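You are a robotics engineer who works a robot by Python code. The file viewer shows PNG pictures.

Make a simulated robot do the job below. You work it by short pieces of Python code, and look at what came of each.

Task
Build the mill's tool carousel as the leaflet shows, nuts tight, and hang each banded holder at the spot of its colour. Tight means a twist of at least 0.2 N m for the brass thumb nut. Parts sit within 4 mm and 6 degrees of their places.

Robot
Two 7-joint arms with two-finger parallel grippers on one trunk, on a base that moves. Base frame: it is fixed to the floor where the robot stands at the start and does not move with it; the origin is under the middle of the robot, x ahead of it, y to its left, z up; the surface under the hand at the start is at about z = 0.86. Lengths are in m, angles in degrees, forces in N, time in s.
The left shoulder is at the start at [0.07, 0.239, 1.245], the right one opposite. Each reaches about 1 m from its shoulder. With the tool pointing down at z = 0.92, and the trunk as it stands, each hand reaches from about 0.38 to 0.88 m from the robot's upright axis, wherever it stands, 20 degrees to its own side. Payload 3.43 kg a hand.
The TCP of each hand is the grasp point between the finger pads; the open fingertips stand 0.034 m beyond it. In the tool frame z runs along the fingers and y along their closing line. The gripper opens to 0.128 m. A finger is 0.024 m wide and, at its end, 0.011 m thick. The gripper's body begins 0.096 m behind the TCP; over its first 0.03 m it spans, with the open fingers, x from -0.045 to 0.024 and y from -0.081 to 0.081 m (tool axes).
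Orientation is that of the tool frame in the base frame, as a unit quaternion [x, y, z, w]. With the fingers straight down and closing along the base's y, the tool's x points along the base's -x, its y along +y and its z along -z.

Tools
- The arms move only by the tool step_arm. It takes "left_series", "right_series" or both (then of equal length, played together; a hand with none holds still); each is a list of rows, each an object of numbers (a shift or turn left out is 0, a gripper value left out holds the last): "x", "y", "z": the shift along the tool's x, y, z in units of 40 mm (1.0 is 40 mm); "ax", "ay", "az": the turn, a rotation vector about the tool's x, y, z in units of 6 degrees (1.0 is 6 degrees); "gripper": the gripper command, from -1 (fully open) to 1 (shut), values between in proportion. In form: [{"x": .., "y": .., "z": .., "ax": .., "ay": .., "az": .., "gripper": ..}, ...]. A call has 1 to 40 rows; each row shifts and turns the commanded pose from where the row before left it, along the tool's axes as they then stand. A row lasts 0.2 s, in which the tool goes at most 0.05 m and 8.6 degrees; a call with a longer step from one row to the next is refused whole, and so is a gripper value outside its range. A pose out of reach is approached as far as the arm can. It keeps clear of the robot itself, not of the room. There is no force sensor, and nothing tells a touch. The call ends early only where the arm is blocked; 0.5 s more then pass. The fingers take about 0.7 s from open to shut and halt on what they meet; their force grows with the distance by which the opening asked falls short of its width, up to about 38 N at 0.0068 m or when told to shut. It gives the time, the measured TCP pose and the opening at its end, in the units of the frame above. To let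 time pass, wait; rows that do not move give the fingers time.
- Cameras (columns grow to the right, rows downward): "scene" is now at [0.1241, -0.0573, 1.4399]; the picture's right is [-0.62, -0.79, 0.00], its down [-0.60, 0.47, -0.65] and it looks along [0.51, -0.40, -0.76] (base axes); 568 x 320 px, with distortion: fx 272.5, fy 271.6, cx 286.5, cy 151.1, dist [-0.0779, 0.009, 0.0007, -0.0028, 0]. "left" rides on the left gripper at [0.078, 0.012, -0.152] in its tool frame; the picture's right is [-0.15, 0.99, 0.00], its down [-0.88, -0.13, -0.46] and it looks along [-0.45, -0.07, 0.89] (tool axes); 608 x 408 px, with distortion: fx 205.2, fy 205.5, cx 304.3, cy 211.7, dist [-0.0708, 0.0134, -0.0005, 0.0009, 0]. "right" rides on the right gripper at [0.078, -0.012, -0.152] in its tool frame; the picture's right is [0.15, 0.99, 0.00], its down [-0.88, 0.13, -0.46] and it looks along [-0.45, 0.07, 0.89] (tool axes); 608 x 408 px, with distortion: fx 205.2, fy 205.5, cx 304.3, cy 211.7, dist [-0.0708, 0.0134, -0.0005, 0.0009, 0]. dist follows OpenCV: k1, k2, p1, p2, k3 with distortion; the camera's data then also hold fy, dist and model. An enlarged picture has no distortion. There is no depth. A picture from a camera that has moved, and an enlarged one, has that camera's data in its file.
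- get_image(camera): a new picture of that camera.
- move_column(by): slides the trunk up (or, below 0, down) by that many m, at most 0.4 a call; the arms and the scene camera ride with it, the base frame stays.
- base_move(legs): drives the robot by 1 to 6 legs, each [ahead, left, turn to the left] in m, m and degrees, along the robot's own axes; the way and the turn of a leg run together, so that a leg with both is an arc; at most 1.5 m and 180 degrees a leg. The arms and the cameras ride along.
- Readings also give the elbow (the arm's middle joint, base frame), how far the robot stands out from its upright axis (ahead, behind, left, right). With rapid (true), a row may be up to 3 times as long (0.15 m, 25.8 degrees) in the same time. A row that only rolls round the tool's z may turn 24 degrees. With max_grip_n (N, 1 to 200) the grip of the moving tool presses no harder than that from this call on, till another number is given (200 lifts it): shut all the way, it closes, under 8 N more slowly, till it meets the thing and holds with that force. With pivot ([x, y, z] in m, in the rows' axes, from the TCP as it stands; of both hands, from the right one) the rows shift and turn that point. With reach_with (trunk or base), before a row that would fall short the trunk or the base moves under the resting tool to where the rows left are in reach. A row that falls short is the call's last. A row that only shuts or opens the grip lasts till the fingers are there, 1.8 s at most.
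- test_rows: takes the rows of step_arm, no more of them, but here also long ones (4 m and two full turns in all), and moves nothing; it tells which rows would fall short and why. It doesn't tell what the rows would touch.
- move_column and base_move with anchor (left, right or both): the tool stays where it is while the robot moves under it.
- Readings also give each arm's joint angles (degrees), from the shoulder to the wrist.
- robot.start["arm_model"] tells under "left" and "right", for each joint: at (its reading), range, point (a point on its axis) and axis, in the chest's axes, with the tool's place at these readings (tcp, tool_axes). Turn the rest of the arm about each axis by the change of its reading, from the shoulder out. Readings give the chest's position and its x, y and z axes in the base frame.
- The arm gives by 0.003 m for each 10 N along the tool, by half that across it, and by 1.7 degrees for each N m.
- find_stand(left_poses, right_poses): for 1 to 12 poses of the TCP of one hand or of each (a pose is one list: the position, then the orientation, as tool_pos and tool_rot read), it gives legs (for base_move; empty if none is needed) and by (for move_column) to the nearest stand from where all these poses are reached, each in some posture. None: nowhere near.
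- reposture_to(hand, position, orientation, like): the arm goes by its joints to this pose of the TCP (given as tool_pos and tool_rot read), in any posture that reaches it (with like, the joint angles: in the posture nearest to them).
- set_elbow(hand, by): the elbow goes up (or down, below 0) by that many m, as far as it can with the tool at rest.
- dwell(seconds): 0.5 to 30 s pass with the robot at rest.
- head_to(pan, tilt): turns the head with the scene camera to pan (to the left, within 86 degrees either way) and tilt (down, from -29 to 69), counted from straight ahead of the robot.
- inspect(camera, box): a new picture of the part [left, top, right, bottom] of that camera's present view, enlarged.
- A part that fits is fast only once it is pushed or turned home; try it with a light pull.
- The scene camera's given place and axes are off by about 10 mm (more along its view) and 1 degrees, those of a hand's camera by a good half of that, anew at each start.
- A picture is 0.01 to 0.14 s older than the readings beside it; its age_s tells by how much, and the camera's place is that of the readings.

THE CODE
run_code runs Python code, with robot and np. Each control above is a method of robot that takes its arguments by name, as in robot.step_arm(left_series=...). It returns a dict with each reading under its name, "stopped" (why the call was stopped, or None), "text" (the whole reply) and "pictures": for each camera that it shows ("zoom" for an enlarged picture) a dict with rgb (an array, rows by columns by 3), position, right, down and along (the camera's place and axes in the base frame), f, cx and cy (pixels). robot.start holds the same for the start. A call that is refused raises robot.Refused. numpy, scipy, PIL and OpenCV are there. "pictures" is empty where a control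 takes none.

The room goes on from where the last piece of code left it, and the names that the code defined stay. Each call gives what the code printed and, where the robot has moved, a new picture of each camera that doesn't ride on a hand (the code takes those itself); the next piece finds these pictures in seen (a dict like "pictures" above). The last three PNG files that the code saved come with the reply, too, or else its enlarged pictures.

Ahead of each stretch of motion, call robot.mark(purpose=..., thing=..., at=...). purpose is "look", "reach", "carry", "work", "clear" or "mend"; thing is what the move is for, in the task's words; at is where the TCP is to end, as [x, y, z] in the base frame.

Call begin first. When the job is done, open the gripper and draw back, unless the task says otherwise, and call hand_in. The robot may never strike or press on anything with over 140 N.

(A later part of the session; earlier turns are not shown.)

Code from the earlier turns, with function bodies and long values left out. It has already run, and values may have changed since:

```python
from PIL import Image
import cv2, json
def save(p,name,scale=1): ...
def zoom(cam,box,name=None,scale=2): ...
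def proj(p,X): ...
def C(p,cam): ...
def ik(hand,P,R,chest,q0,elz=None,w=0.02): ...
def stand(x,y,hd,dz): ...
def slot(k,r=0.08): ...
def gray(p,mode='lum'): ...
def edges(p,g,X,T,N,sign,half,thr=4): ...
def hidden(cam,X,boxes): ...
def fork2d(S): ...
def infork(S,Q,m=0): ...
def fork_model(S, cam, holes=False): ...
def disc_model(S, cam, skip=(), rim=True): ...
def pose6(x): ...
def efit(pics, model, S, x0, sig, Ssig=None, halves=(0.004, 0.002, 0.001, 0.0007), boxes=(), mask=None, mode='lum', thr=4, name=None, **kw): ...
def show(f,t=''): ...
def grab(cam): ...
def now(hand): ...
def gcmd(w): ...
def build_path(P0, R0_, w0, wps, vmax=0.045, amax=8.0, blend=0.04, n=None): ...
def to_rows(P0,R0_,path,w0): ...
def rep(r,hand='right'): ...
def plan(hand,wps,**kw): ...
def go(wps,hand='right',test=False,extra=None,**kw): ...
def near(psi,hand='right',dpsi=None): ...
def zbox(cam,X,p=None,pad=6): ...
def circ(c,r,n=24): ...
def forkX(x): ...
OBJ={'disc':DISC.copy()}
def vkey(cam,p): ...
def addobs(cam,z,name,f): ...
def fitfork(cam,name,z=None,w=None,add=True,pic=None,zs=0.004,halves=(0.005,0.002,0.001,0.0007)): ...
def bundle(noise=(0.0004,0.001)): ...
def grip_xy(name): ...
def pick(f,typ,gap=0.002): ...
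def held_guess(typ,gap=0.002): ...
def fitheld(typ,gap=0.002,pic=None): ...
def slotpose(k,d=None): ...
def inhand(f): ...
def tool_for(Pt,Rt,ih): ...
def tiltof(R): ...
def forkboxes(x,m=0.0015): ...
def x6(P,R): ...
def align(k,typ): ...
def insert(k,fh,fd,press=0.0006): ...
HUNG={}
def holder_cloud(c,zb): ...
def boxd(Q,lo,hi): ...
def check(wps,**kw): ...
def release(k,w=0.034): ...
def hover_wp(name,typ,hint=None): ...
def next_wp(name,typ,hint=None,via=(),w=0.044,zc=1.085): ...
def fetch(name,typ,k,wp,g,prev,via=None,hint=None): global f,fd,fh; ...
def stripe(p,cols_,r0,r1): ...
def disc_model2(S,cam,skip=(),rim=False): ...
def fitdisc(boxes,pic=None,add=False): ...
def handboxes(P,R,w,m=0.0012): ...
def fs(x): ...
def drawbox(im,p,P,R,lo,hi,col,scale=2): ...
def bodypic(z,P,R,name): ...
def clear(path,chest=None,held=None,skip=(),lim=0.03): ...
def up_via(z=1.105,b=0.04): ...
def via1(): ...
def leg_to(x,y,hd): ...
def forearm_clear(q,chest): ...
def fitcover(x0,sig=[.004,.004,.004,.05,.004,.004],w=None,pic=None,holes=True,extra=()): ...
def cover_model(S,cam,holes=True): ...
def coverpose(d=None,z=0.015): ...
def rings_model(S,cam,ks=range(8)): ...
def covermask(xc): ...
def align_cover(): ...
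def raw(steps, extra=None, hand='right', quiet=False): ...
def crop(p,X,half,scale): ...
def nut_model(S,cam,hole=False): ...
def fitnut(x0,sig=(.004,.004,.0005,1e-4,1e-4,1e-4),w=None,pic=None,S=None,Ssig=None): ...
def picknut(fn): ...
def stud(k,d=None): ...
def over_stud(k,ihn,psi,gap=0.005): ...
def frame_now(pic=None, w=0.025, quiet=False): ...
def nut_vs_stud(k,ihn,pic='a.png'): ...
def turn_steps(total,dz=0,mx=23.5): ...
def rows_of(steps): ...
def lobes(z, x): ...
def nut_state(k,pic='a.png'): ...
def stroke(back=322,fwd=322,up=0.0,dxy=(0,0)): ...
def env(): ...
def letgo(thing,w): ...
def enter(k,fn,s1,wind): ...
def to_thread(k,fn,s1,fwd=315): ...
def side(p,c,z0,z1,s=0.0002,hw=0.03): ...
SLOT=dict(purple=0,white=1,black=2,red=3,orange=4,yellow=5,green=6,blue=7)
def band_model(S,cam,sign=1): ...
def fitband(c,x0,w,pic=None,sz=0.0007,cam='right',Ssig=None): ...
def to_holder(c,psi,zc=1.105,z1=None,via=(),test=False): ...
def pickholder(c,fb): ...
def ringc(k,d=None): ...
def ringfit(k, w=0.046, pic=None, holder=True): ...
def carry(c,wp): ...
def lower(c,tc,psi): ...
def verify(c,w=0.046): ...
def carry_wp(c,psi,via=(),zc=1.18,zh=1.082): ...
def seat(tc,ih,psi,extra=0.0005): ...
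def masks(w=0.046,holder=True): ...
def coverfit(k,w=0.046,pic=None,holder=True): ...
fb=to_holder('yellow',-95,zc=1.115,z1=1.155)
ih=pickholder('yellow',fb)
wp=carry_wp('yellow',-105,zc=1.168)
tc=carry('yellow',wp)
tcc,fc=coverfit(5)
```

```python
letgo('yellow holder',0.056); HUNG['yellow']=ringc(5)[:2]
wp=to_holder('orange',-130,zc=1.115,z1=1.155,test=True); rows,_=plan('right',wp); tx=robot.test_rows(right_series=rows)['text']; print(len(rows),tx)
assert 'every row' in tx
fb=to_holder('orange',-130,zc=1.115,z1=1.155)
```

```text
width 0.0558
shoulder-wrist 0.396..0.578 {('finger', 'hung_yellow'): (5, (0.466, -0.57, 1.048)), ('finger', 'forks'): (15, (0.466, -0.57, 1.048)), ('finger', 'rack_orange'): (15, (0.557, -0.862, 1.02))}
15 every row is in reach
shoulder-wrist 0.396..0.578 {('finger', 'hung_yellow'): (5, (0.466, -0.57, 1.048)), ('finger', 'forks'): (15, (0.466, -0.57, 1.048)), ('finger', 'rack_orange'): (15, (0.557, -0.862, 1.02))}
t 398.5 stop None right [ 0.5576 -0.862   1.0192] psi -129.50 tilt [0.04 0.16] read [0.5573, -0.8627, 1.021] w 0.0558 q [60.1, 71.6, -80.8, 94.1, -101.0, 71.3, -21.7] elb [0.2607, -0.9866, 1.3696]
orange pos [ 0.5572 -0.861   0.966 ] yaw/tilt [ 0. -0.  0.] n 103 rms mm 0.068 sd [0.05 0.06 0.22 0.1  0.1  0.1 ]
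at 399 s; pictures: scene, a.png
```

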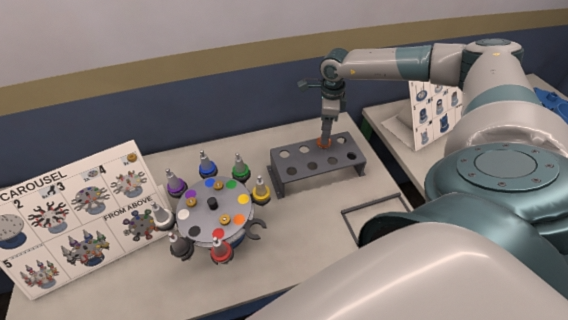

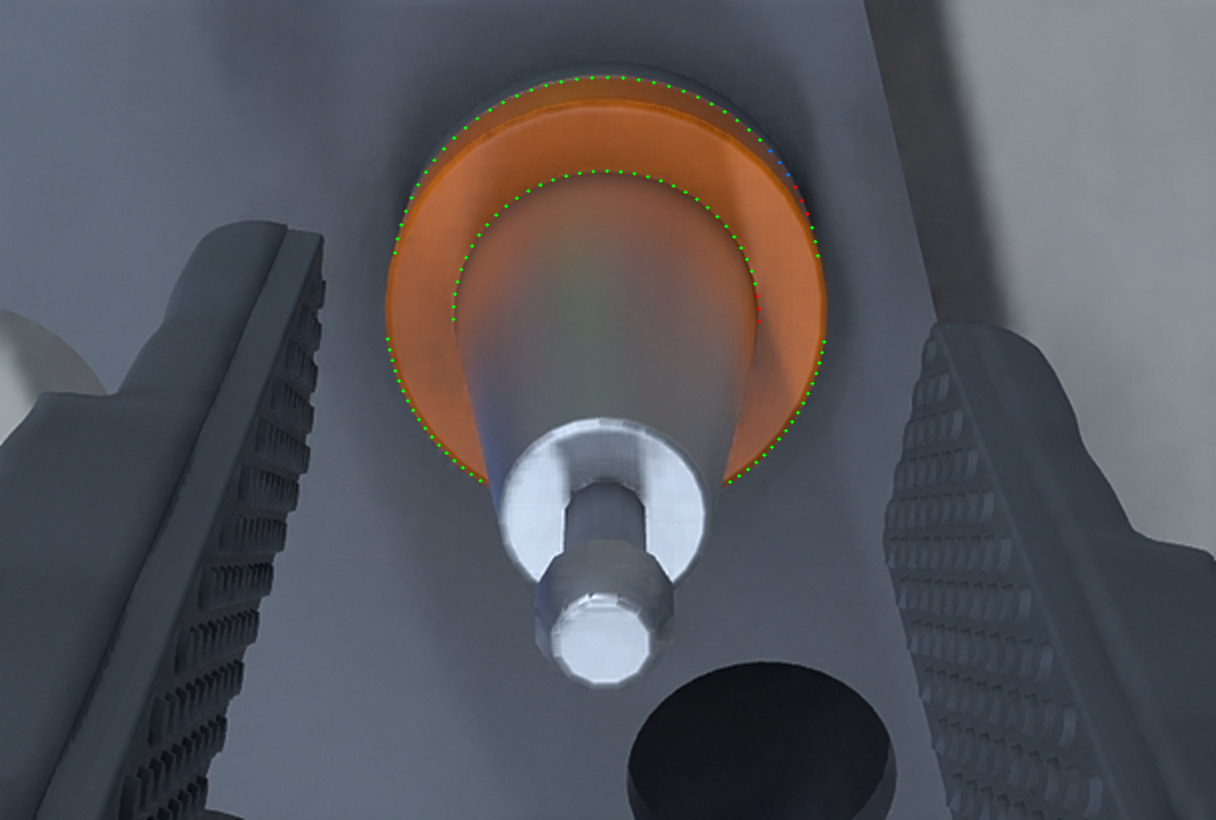

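```python
ih=pickholder('orange',fb)
wp=carry_wp('orange',-150,zc=1.172)
wp2=carry_wp('orange',-150,zc=1.172,via=[dict(p=[0.413,-0.605,1.174],psi=-146,b=0.06)])
```

```text
t 400.9 stop None right [ 0.5559 -0.8629  0.9874] psi -129.72 tilt [0.05 0.07] read [0.5581, -0.86, 0.9875] w 0.0458 q [57.2, 69.8, -81.5, 91.4, -102.2, 67.9, -21.8] elb [0.2631, -0.9796, 1.355]
orange pos [ 0.5553 -0.8632  0.968 ] yaw/tilt [-0. -0.  0.] n 81 rms mm 0.067 sd [0.06 0.08 0.23 0.1  0.1  0.1 ]
band top in tool [-0.6323 -0.2441 19.4062]
shoulder-wrist 0.328..0.587 {('held', 'rack'): (0, (0.556, -0.863, 0.994)), ('held', 'forks'): (0, (0.389, -0.512, 1.12)), ('held', 'disc'): (0, (0.389, -0.512, 1.109)), ('held', 'hung_yellow'): (9, (0.418, -0.574, 1.173)), ('finger', 'rack'): (11, (0.556, -0.863, 0.994))}
21 rows: every row is in reach
shoulder-wrist 0.327..0.587 {('held', 'rack'): (0, (0.556, -0.863, 0.994)), ('held', 'forks'): (0, (0.389, -0.512, 1.12)), ('held', 'disc'): (0, (0.389, -0.512, 1.109)), ('finger', 'rack'): (11, (0.556, -0.863, 0.994)), ('held', 'hung_yellow'): (20, (0.407, -0.579, 1.173))}
21 rows: every row is in reach
at 401 s; pictures: scene, a.png
```

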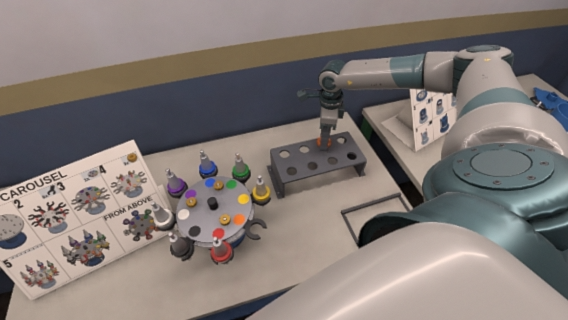

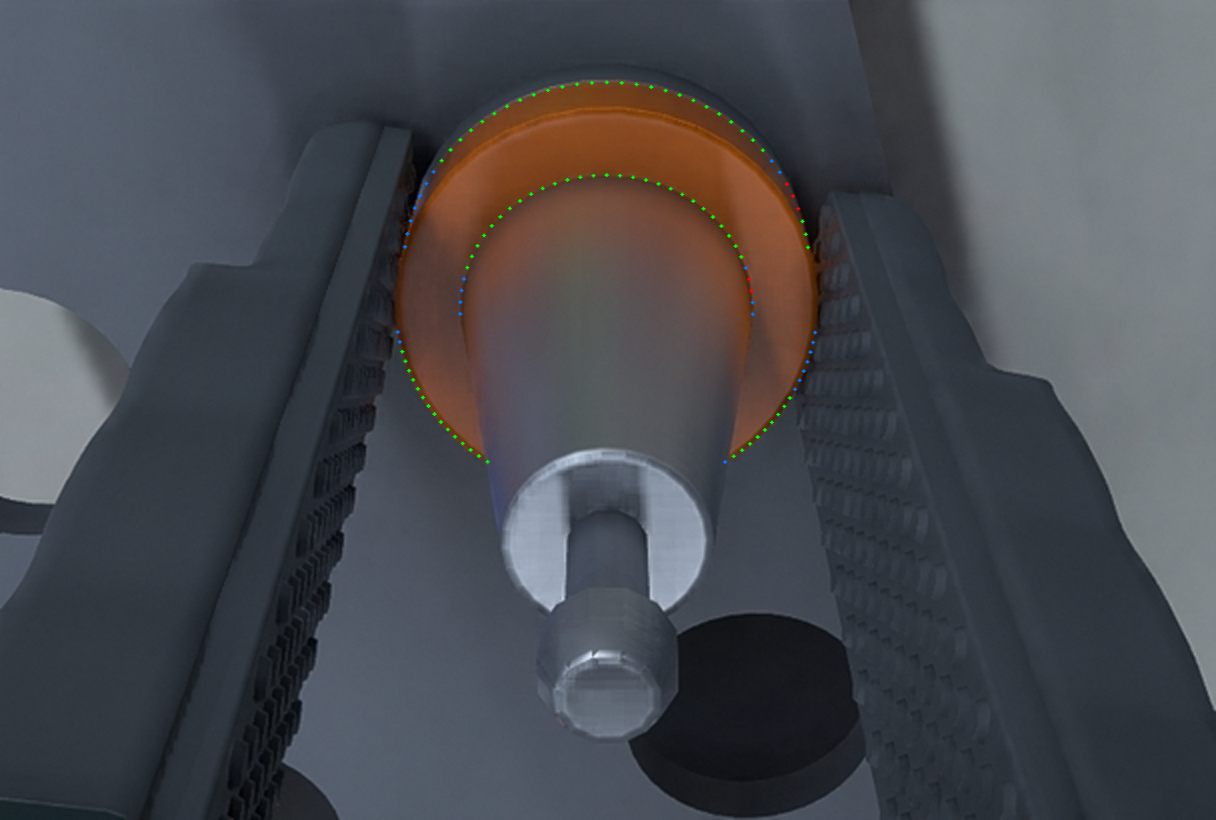

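```python
wp2[3]['v']=0.03
tc=carry('orange',wp2)
tcc,fc=coverfit(4); print(tc,tcc,(tcc-tc)*1e3)
```

```text
t 406.4 stop None right [ 0.3889 -0.5112  1.0814] psi -150.05 tilt [-0.1  -0.04] read [0.3901, -0.5121, 1.0809] w 0.0458 q [64.0, 43.6, -85.6, 137.8, -113.0, 94.6, 67.8] elb [0.4023, -0.8494, 1.3079]
rings 5 pos [ 0.4975 -0.448   0.9899] yaw/tilt [30.08  0.12  0.2 ] n 97 rms mm 0.172 sd [0.03 0.05 0.13 0.25 1.29 1.66]
err mm [ -1.5561  -0.8251 -11.7995]
cover pos [ 0.497  -0.4475  1.0051] yaw/tilt [29.85  0.04 -0.01] n 126 rms mm 0.081 sd [0.03 0.03 0.08 0.31 1.24 1.44]
[ 0.3867 -0.5122  1.0002] [ 0.386  -0.5112  1.    ] [-0.7518  0.9828 -0.1375]
at 406 s; pictures: scene, r.png, s.png
```

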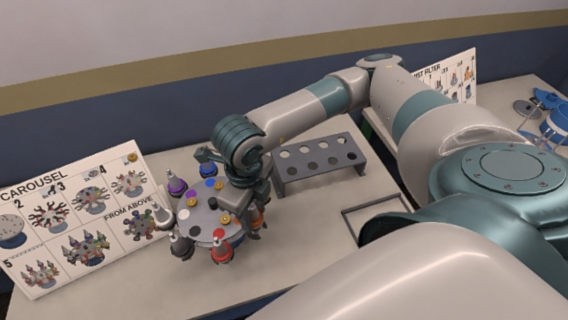

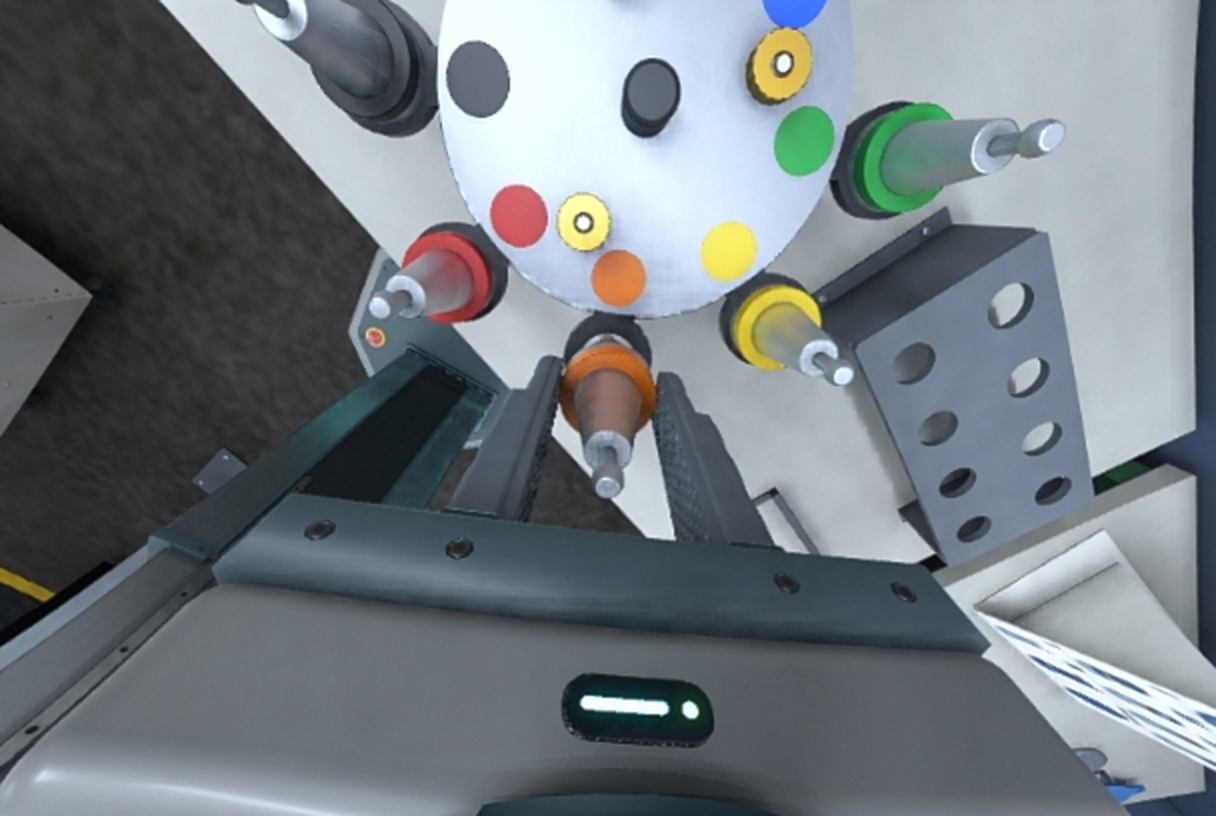

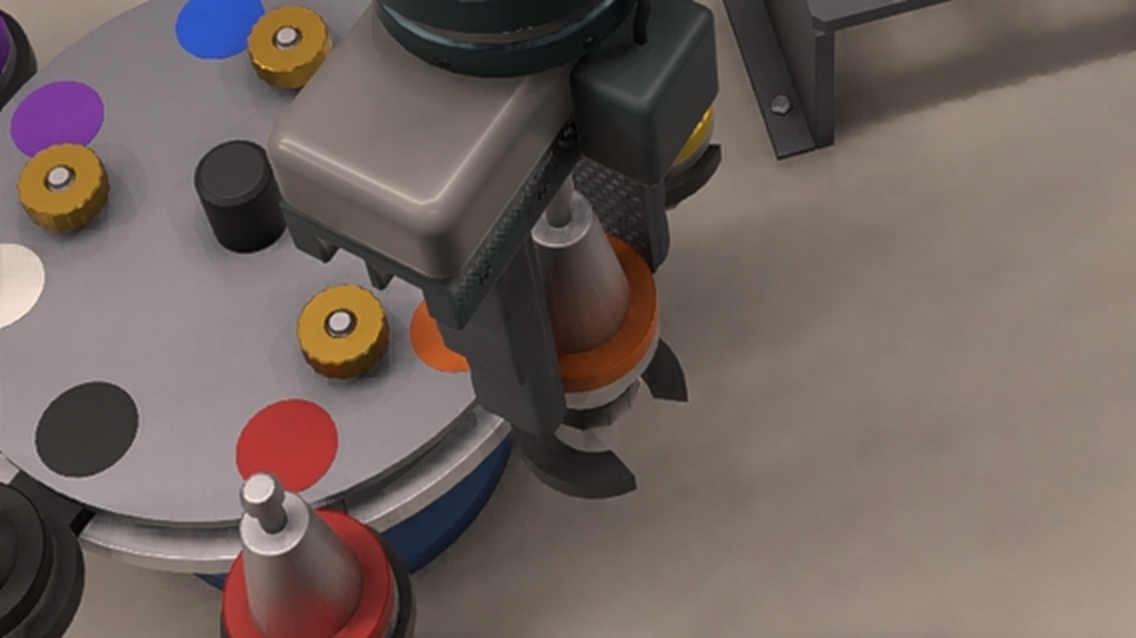

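```python
r=seat((tc*3+tcc)/4,ih,-150,extra=0.0008); d=verify('orange')
```

```text
t 408.3 stop None right [ 0.3875 -0.5114  1.0365] psi -150.02 tilt [-0.12 -0.05] read [0.3883, -0.5111, 1.036] w 0.0458 q [59.3, 43.6, -88.1, 134.7, -119.6, 91.7, 65.5] elb [0.388, -0.8535, 1.2784]
aim z 1.0354 got 1.0365
orange pos [ 0.3868 -0.5115  1.0168] yaw/tilt [-0. -0.  0.] n 85 rms mm 0.066 sd [0.07 0.06 0.23 0.1  0.1  0.1 ]
in hand [-0.642  -0.2126 19.6813]
rings 3 pos [ 0.4976 -0.4471  0.9897] yaw/tilt [30.03  0.03  0.15] n 56 rms mm 0.069 sd [0.08 0.06 0.22 0.5  1.83 1.69]
band - ring [-0.0189 -0.3672 16.8957]
at 408 s; pictures: scene, a.png, s.png
```

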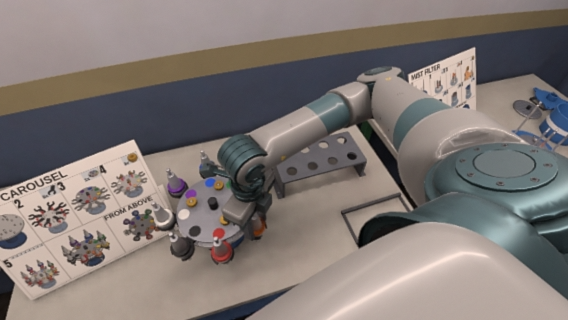

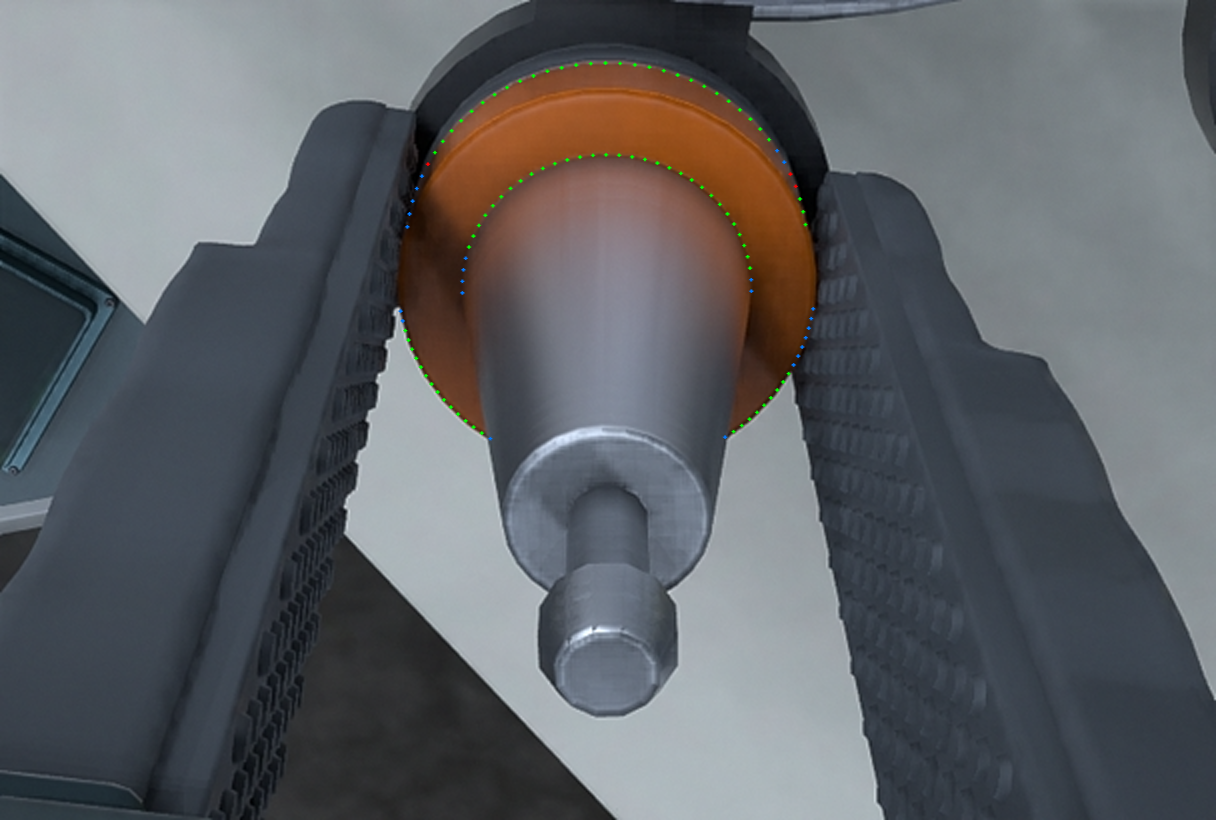

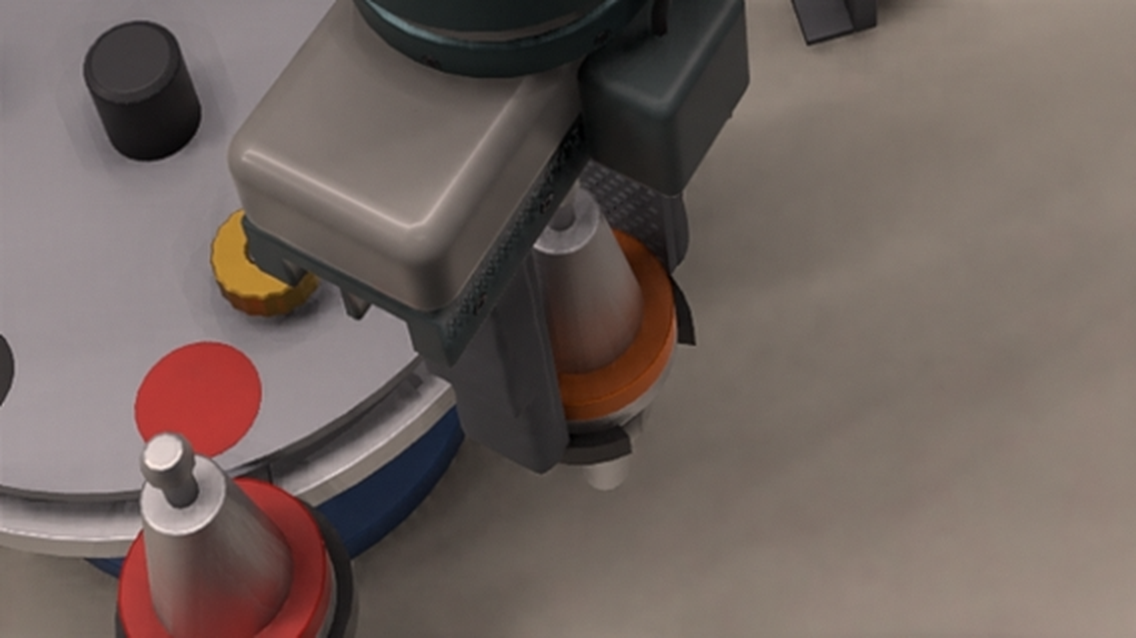

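```python
letgo('orange holder',0.056); HUNG['orange']=ringc(4)[:2]
P,R=now('right')
wp=[dict(p=[P[0],P[1],1.165],v=0.035,b=0.015),dict(p=[0.44,-0.76,1.20],w=0.128)]
rows,path=plan('right',wp); clear(path); tx=robot.test_rows(right_series=rows)['text']; print(len(rows),tx); assert 'every row' in tx
robot.mark(purpose='clear',thing='tool carousel',at=[0.44,-0.76,1.20]); r=go(wp)
z=zbox('scene',np.vstack([circ(np.r_[OBJ['disc'][:2],0.93],0.17),circ(np.r_[OBJ['disc'][:2],1.09],0.15)])); save(z,'s.png',2)
save(grab('right'),'r.png',2)
```

```text
width 0.0556
shoulder-wrist 0.325..0.395 {('finger', 'hung_orange'): (5, (0.388, -0.513, 1.049)), ('finger', 'forks'): (16, (0.388, -0.513, 1.049)), ('finger', 'disc'): (30, (0.388, -0.513, 1.049))}
11 every row is in reach
t 412.0 stop None right [ 0.4391 -0.7607  1.1976] psi -150.01 tilt [ 0.18 -0.16] read [0.4393, -0.7608, 1.1991] w 0.1276 q [71.1, 80.9, -71.4, 130.0, -92.2, 91.9, 23.8] elb [0.2137, -1.0129, 1.4252]
at 412 s; pictures: scene, s.png, r.png
```

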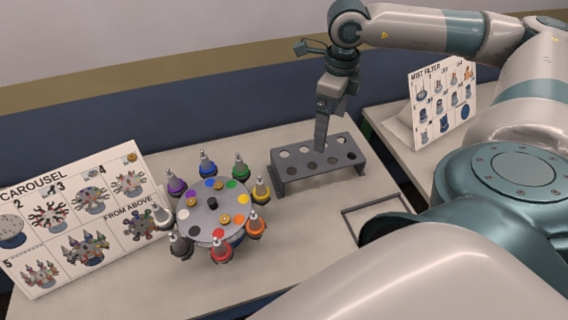

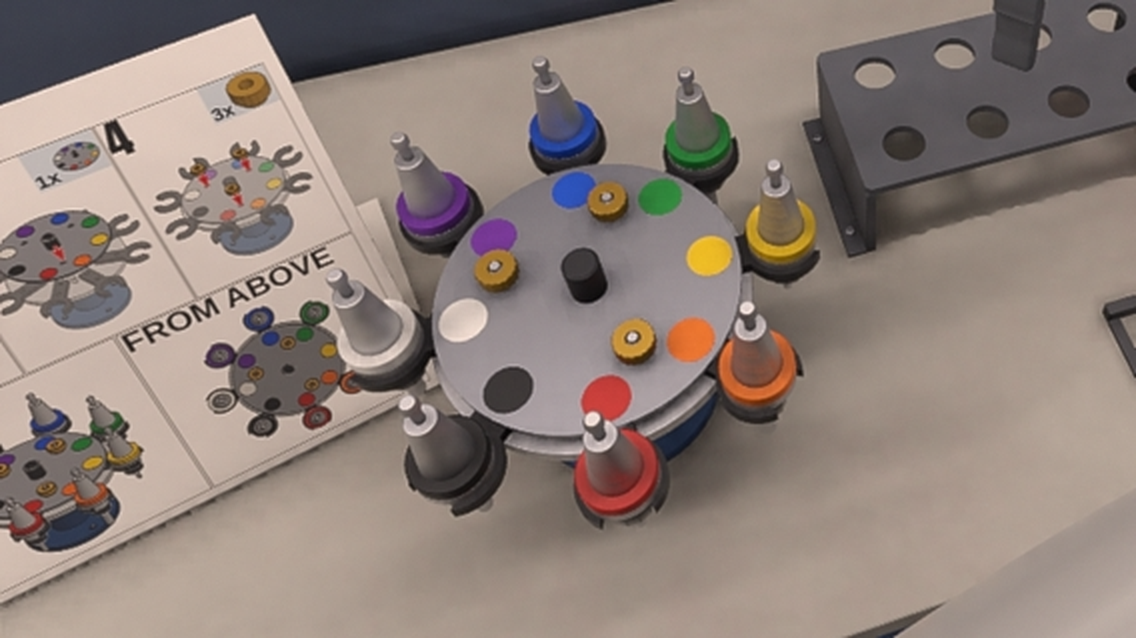

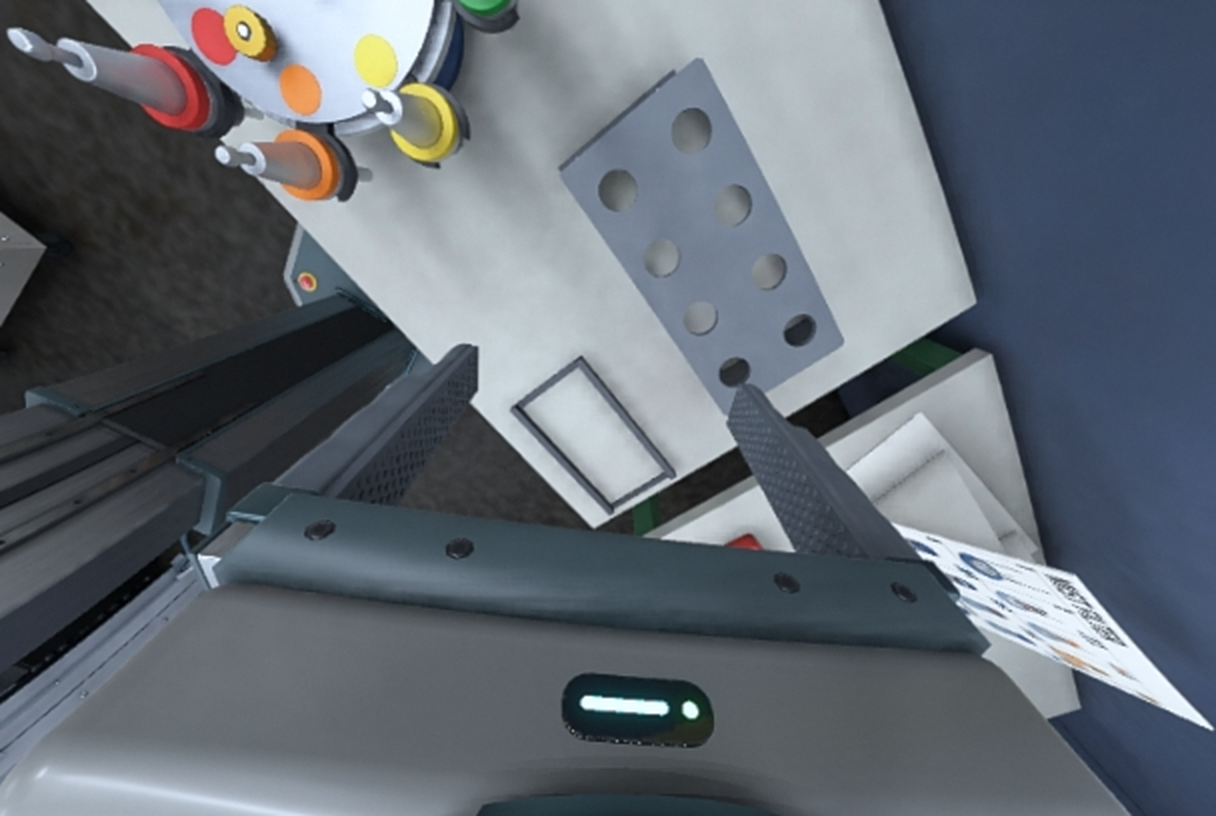

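```python
res={}
for c,k in SLOT.items():
    f=fitband(c,np.r_[ringc(k)[:2],1.0167,0,0,0],0.128,cam='scene',sz=0.0004); res[c]=f['x'][:3]-ringc(k)-[0,0,0.0167]
m=np.mean(list(res.values()),0); print('common offset',m*1e3)
for c in res: print(c,((res[c]-m)*1e3).round(1))
z=zbox('scene',np.vstack([circ(np.r_[OBJ['disc'][:2],0.97],0.15),circ(np.r_[OBJ['disc'][:2],1.09],0.14)])); pz=C(z,'scene')
im=cv2.resize(np.asarray(z['rgb']),None,fx=2.5,fy=2.5,interpolation=cv2.INTER_CUBIC)
for c,k in SLOT.items():
    for X in (circ(np.r_[ringc(k)[:2],1.0167]+m,0.023),circ(np.r_[ringc(k)[:2],1.088]+m,0.004,10)):
        for u in proj(pz,X): cv2.circle(im,tuple(((u+0.5)*2.5-0.5).round().astype(int)),1,(0,255,255),-1)
Image.fromarray(im).save('s.png')
save(zoom('scene',[0,130,190,305]),'l.png',2)
```

```text
purple pos [ 0.61   -0.3836  1.0158] yaw/tilt [ 0. -0.  0.] n 105 rms mm 0.158 sd [0.29 0.04 0.37 0.1  0.1  0.1 ]
white pos [ 0.5307 -0.3245  1.0169] yaw/tilt [ 0. -0.  0.] n 101 rms mm 0.168 sd [0.24 0.06 0.35 0.1  0.1  0.1 ]
black pos [ 0.4341 -0.3366  1.0167] yaw/tilt [ 0. -0.  0.] n 80 rms mm 0.086 sd [0.18 0.05 0.34 0.1  0.1  0.1 ]
red pos [ 0.3738 -0.4149  1.0169] yaw/tilt [-0.  0. -0.] n 112 rms mm 0.081 sd [0.15 0.03 0.34 0.1  0.1  0.1 ]
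orange pos [ 0.3876 -0.5125  1.017 ] yaw/tilt [ 0.  0. -0.] n 112 rms mm 0.086 sd [0.16 0.06 0.34 0.1  0.1  0.1 ]
yellow pos [ 0.4653 -0.5723  1.0168] yaw/tilt [-0.  0. -0.] n 110 rms mm 0.059 sd [0.2  0.09 0.34 0.1  0.1  0.1 ]
green pos [ 0.5629 -0.5594  1.016 ] yaw/tilt [0. 0. 0.] n 96 rms mm 0.155 sd [0.27 0.09 0.38 0.1  0.1  0.1 ]
blue pos [ 0.623  -0.4815  1.0159] yaw/tilt [-0. -0.  0.] n 112 rms mm 0.153 sd [0.3  0.05 0.37 0.1  0.1  0.1 ]
common offset [-0.039   0.0262  0.0474]
purple [ 1.   0.2 -0.7]
white [-0.4 -0.1  0.4]
black [0.1 1.  0.2]
red [-0.9  0.6  0.4]
orange [-0.2  0.   0.5]
yellow [-0.5 -0.4  0.3]
green [ 0.1 -0.6 -0.5]
blue [ 0.8 -0.6 -0.6]
at 412 s; pictures: s.png, l.png
```

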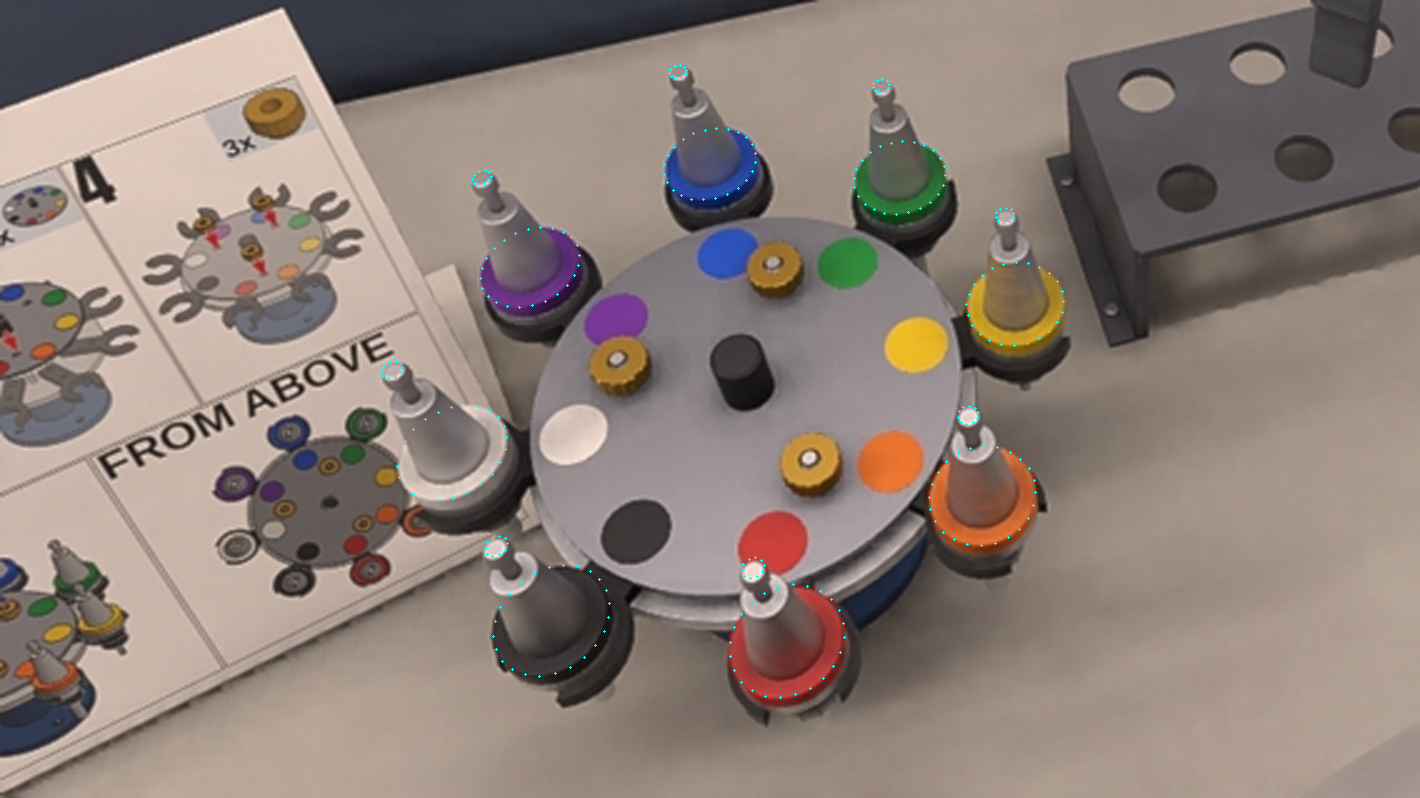

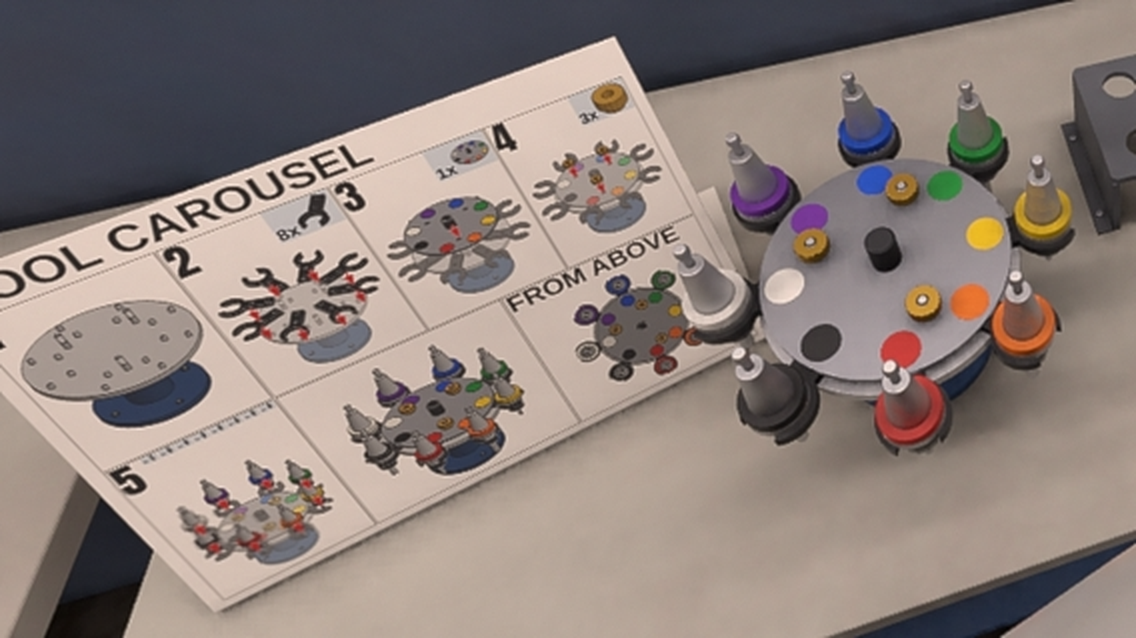

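Request:
hand_in()

```text
Handed in.
```

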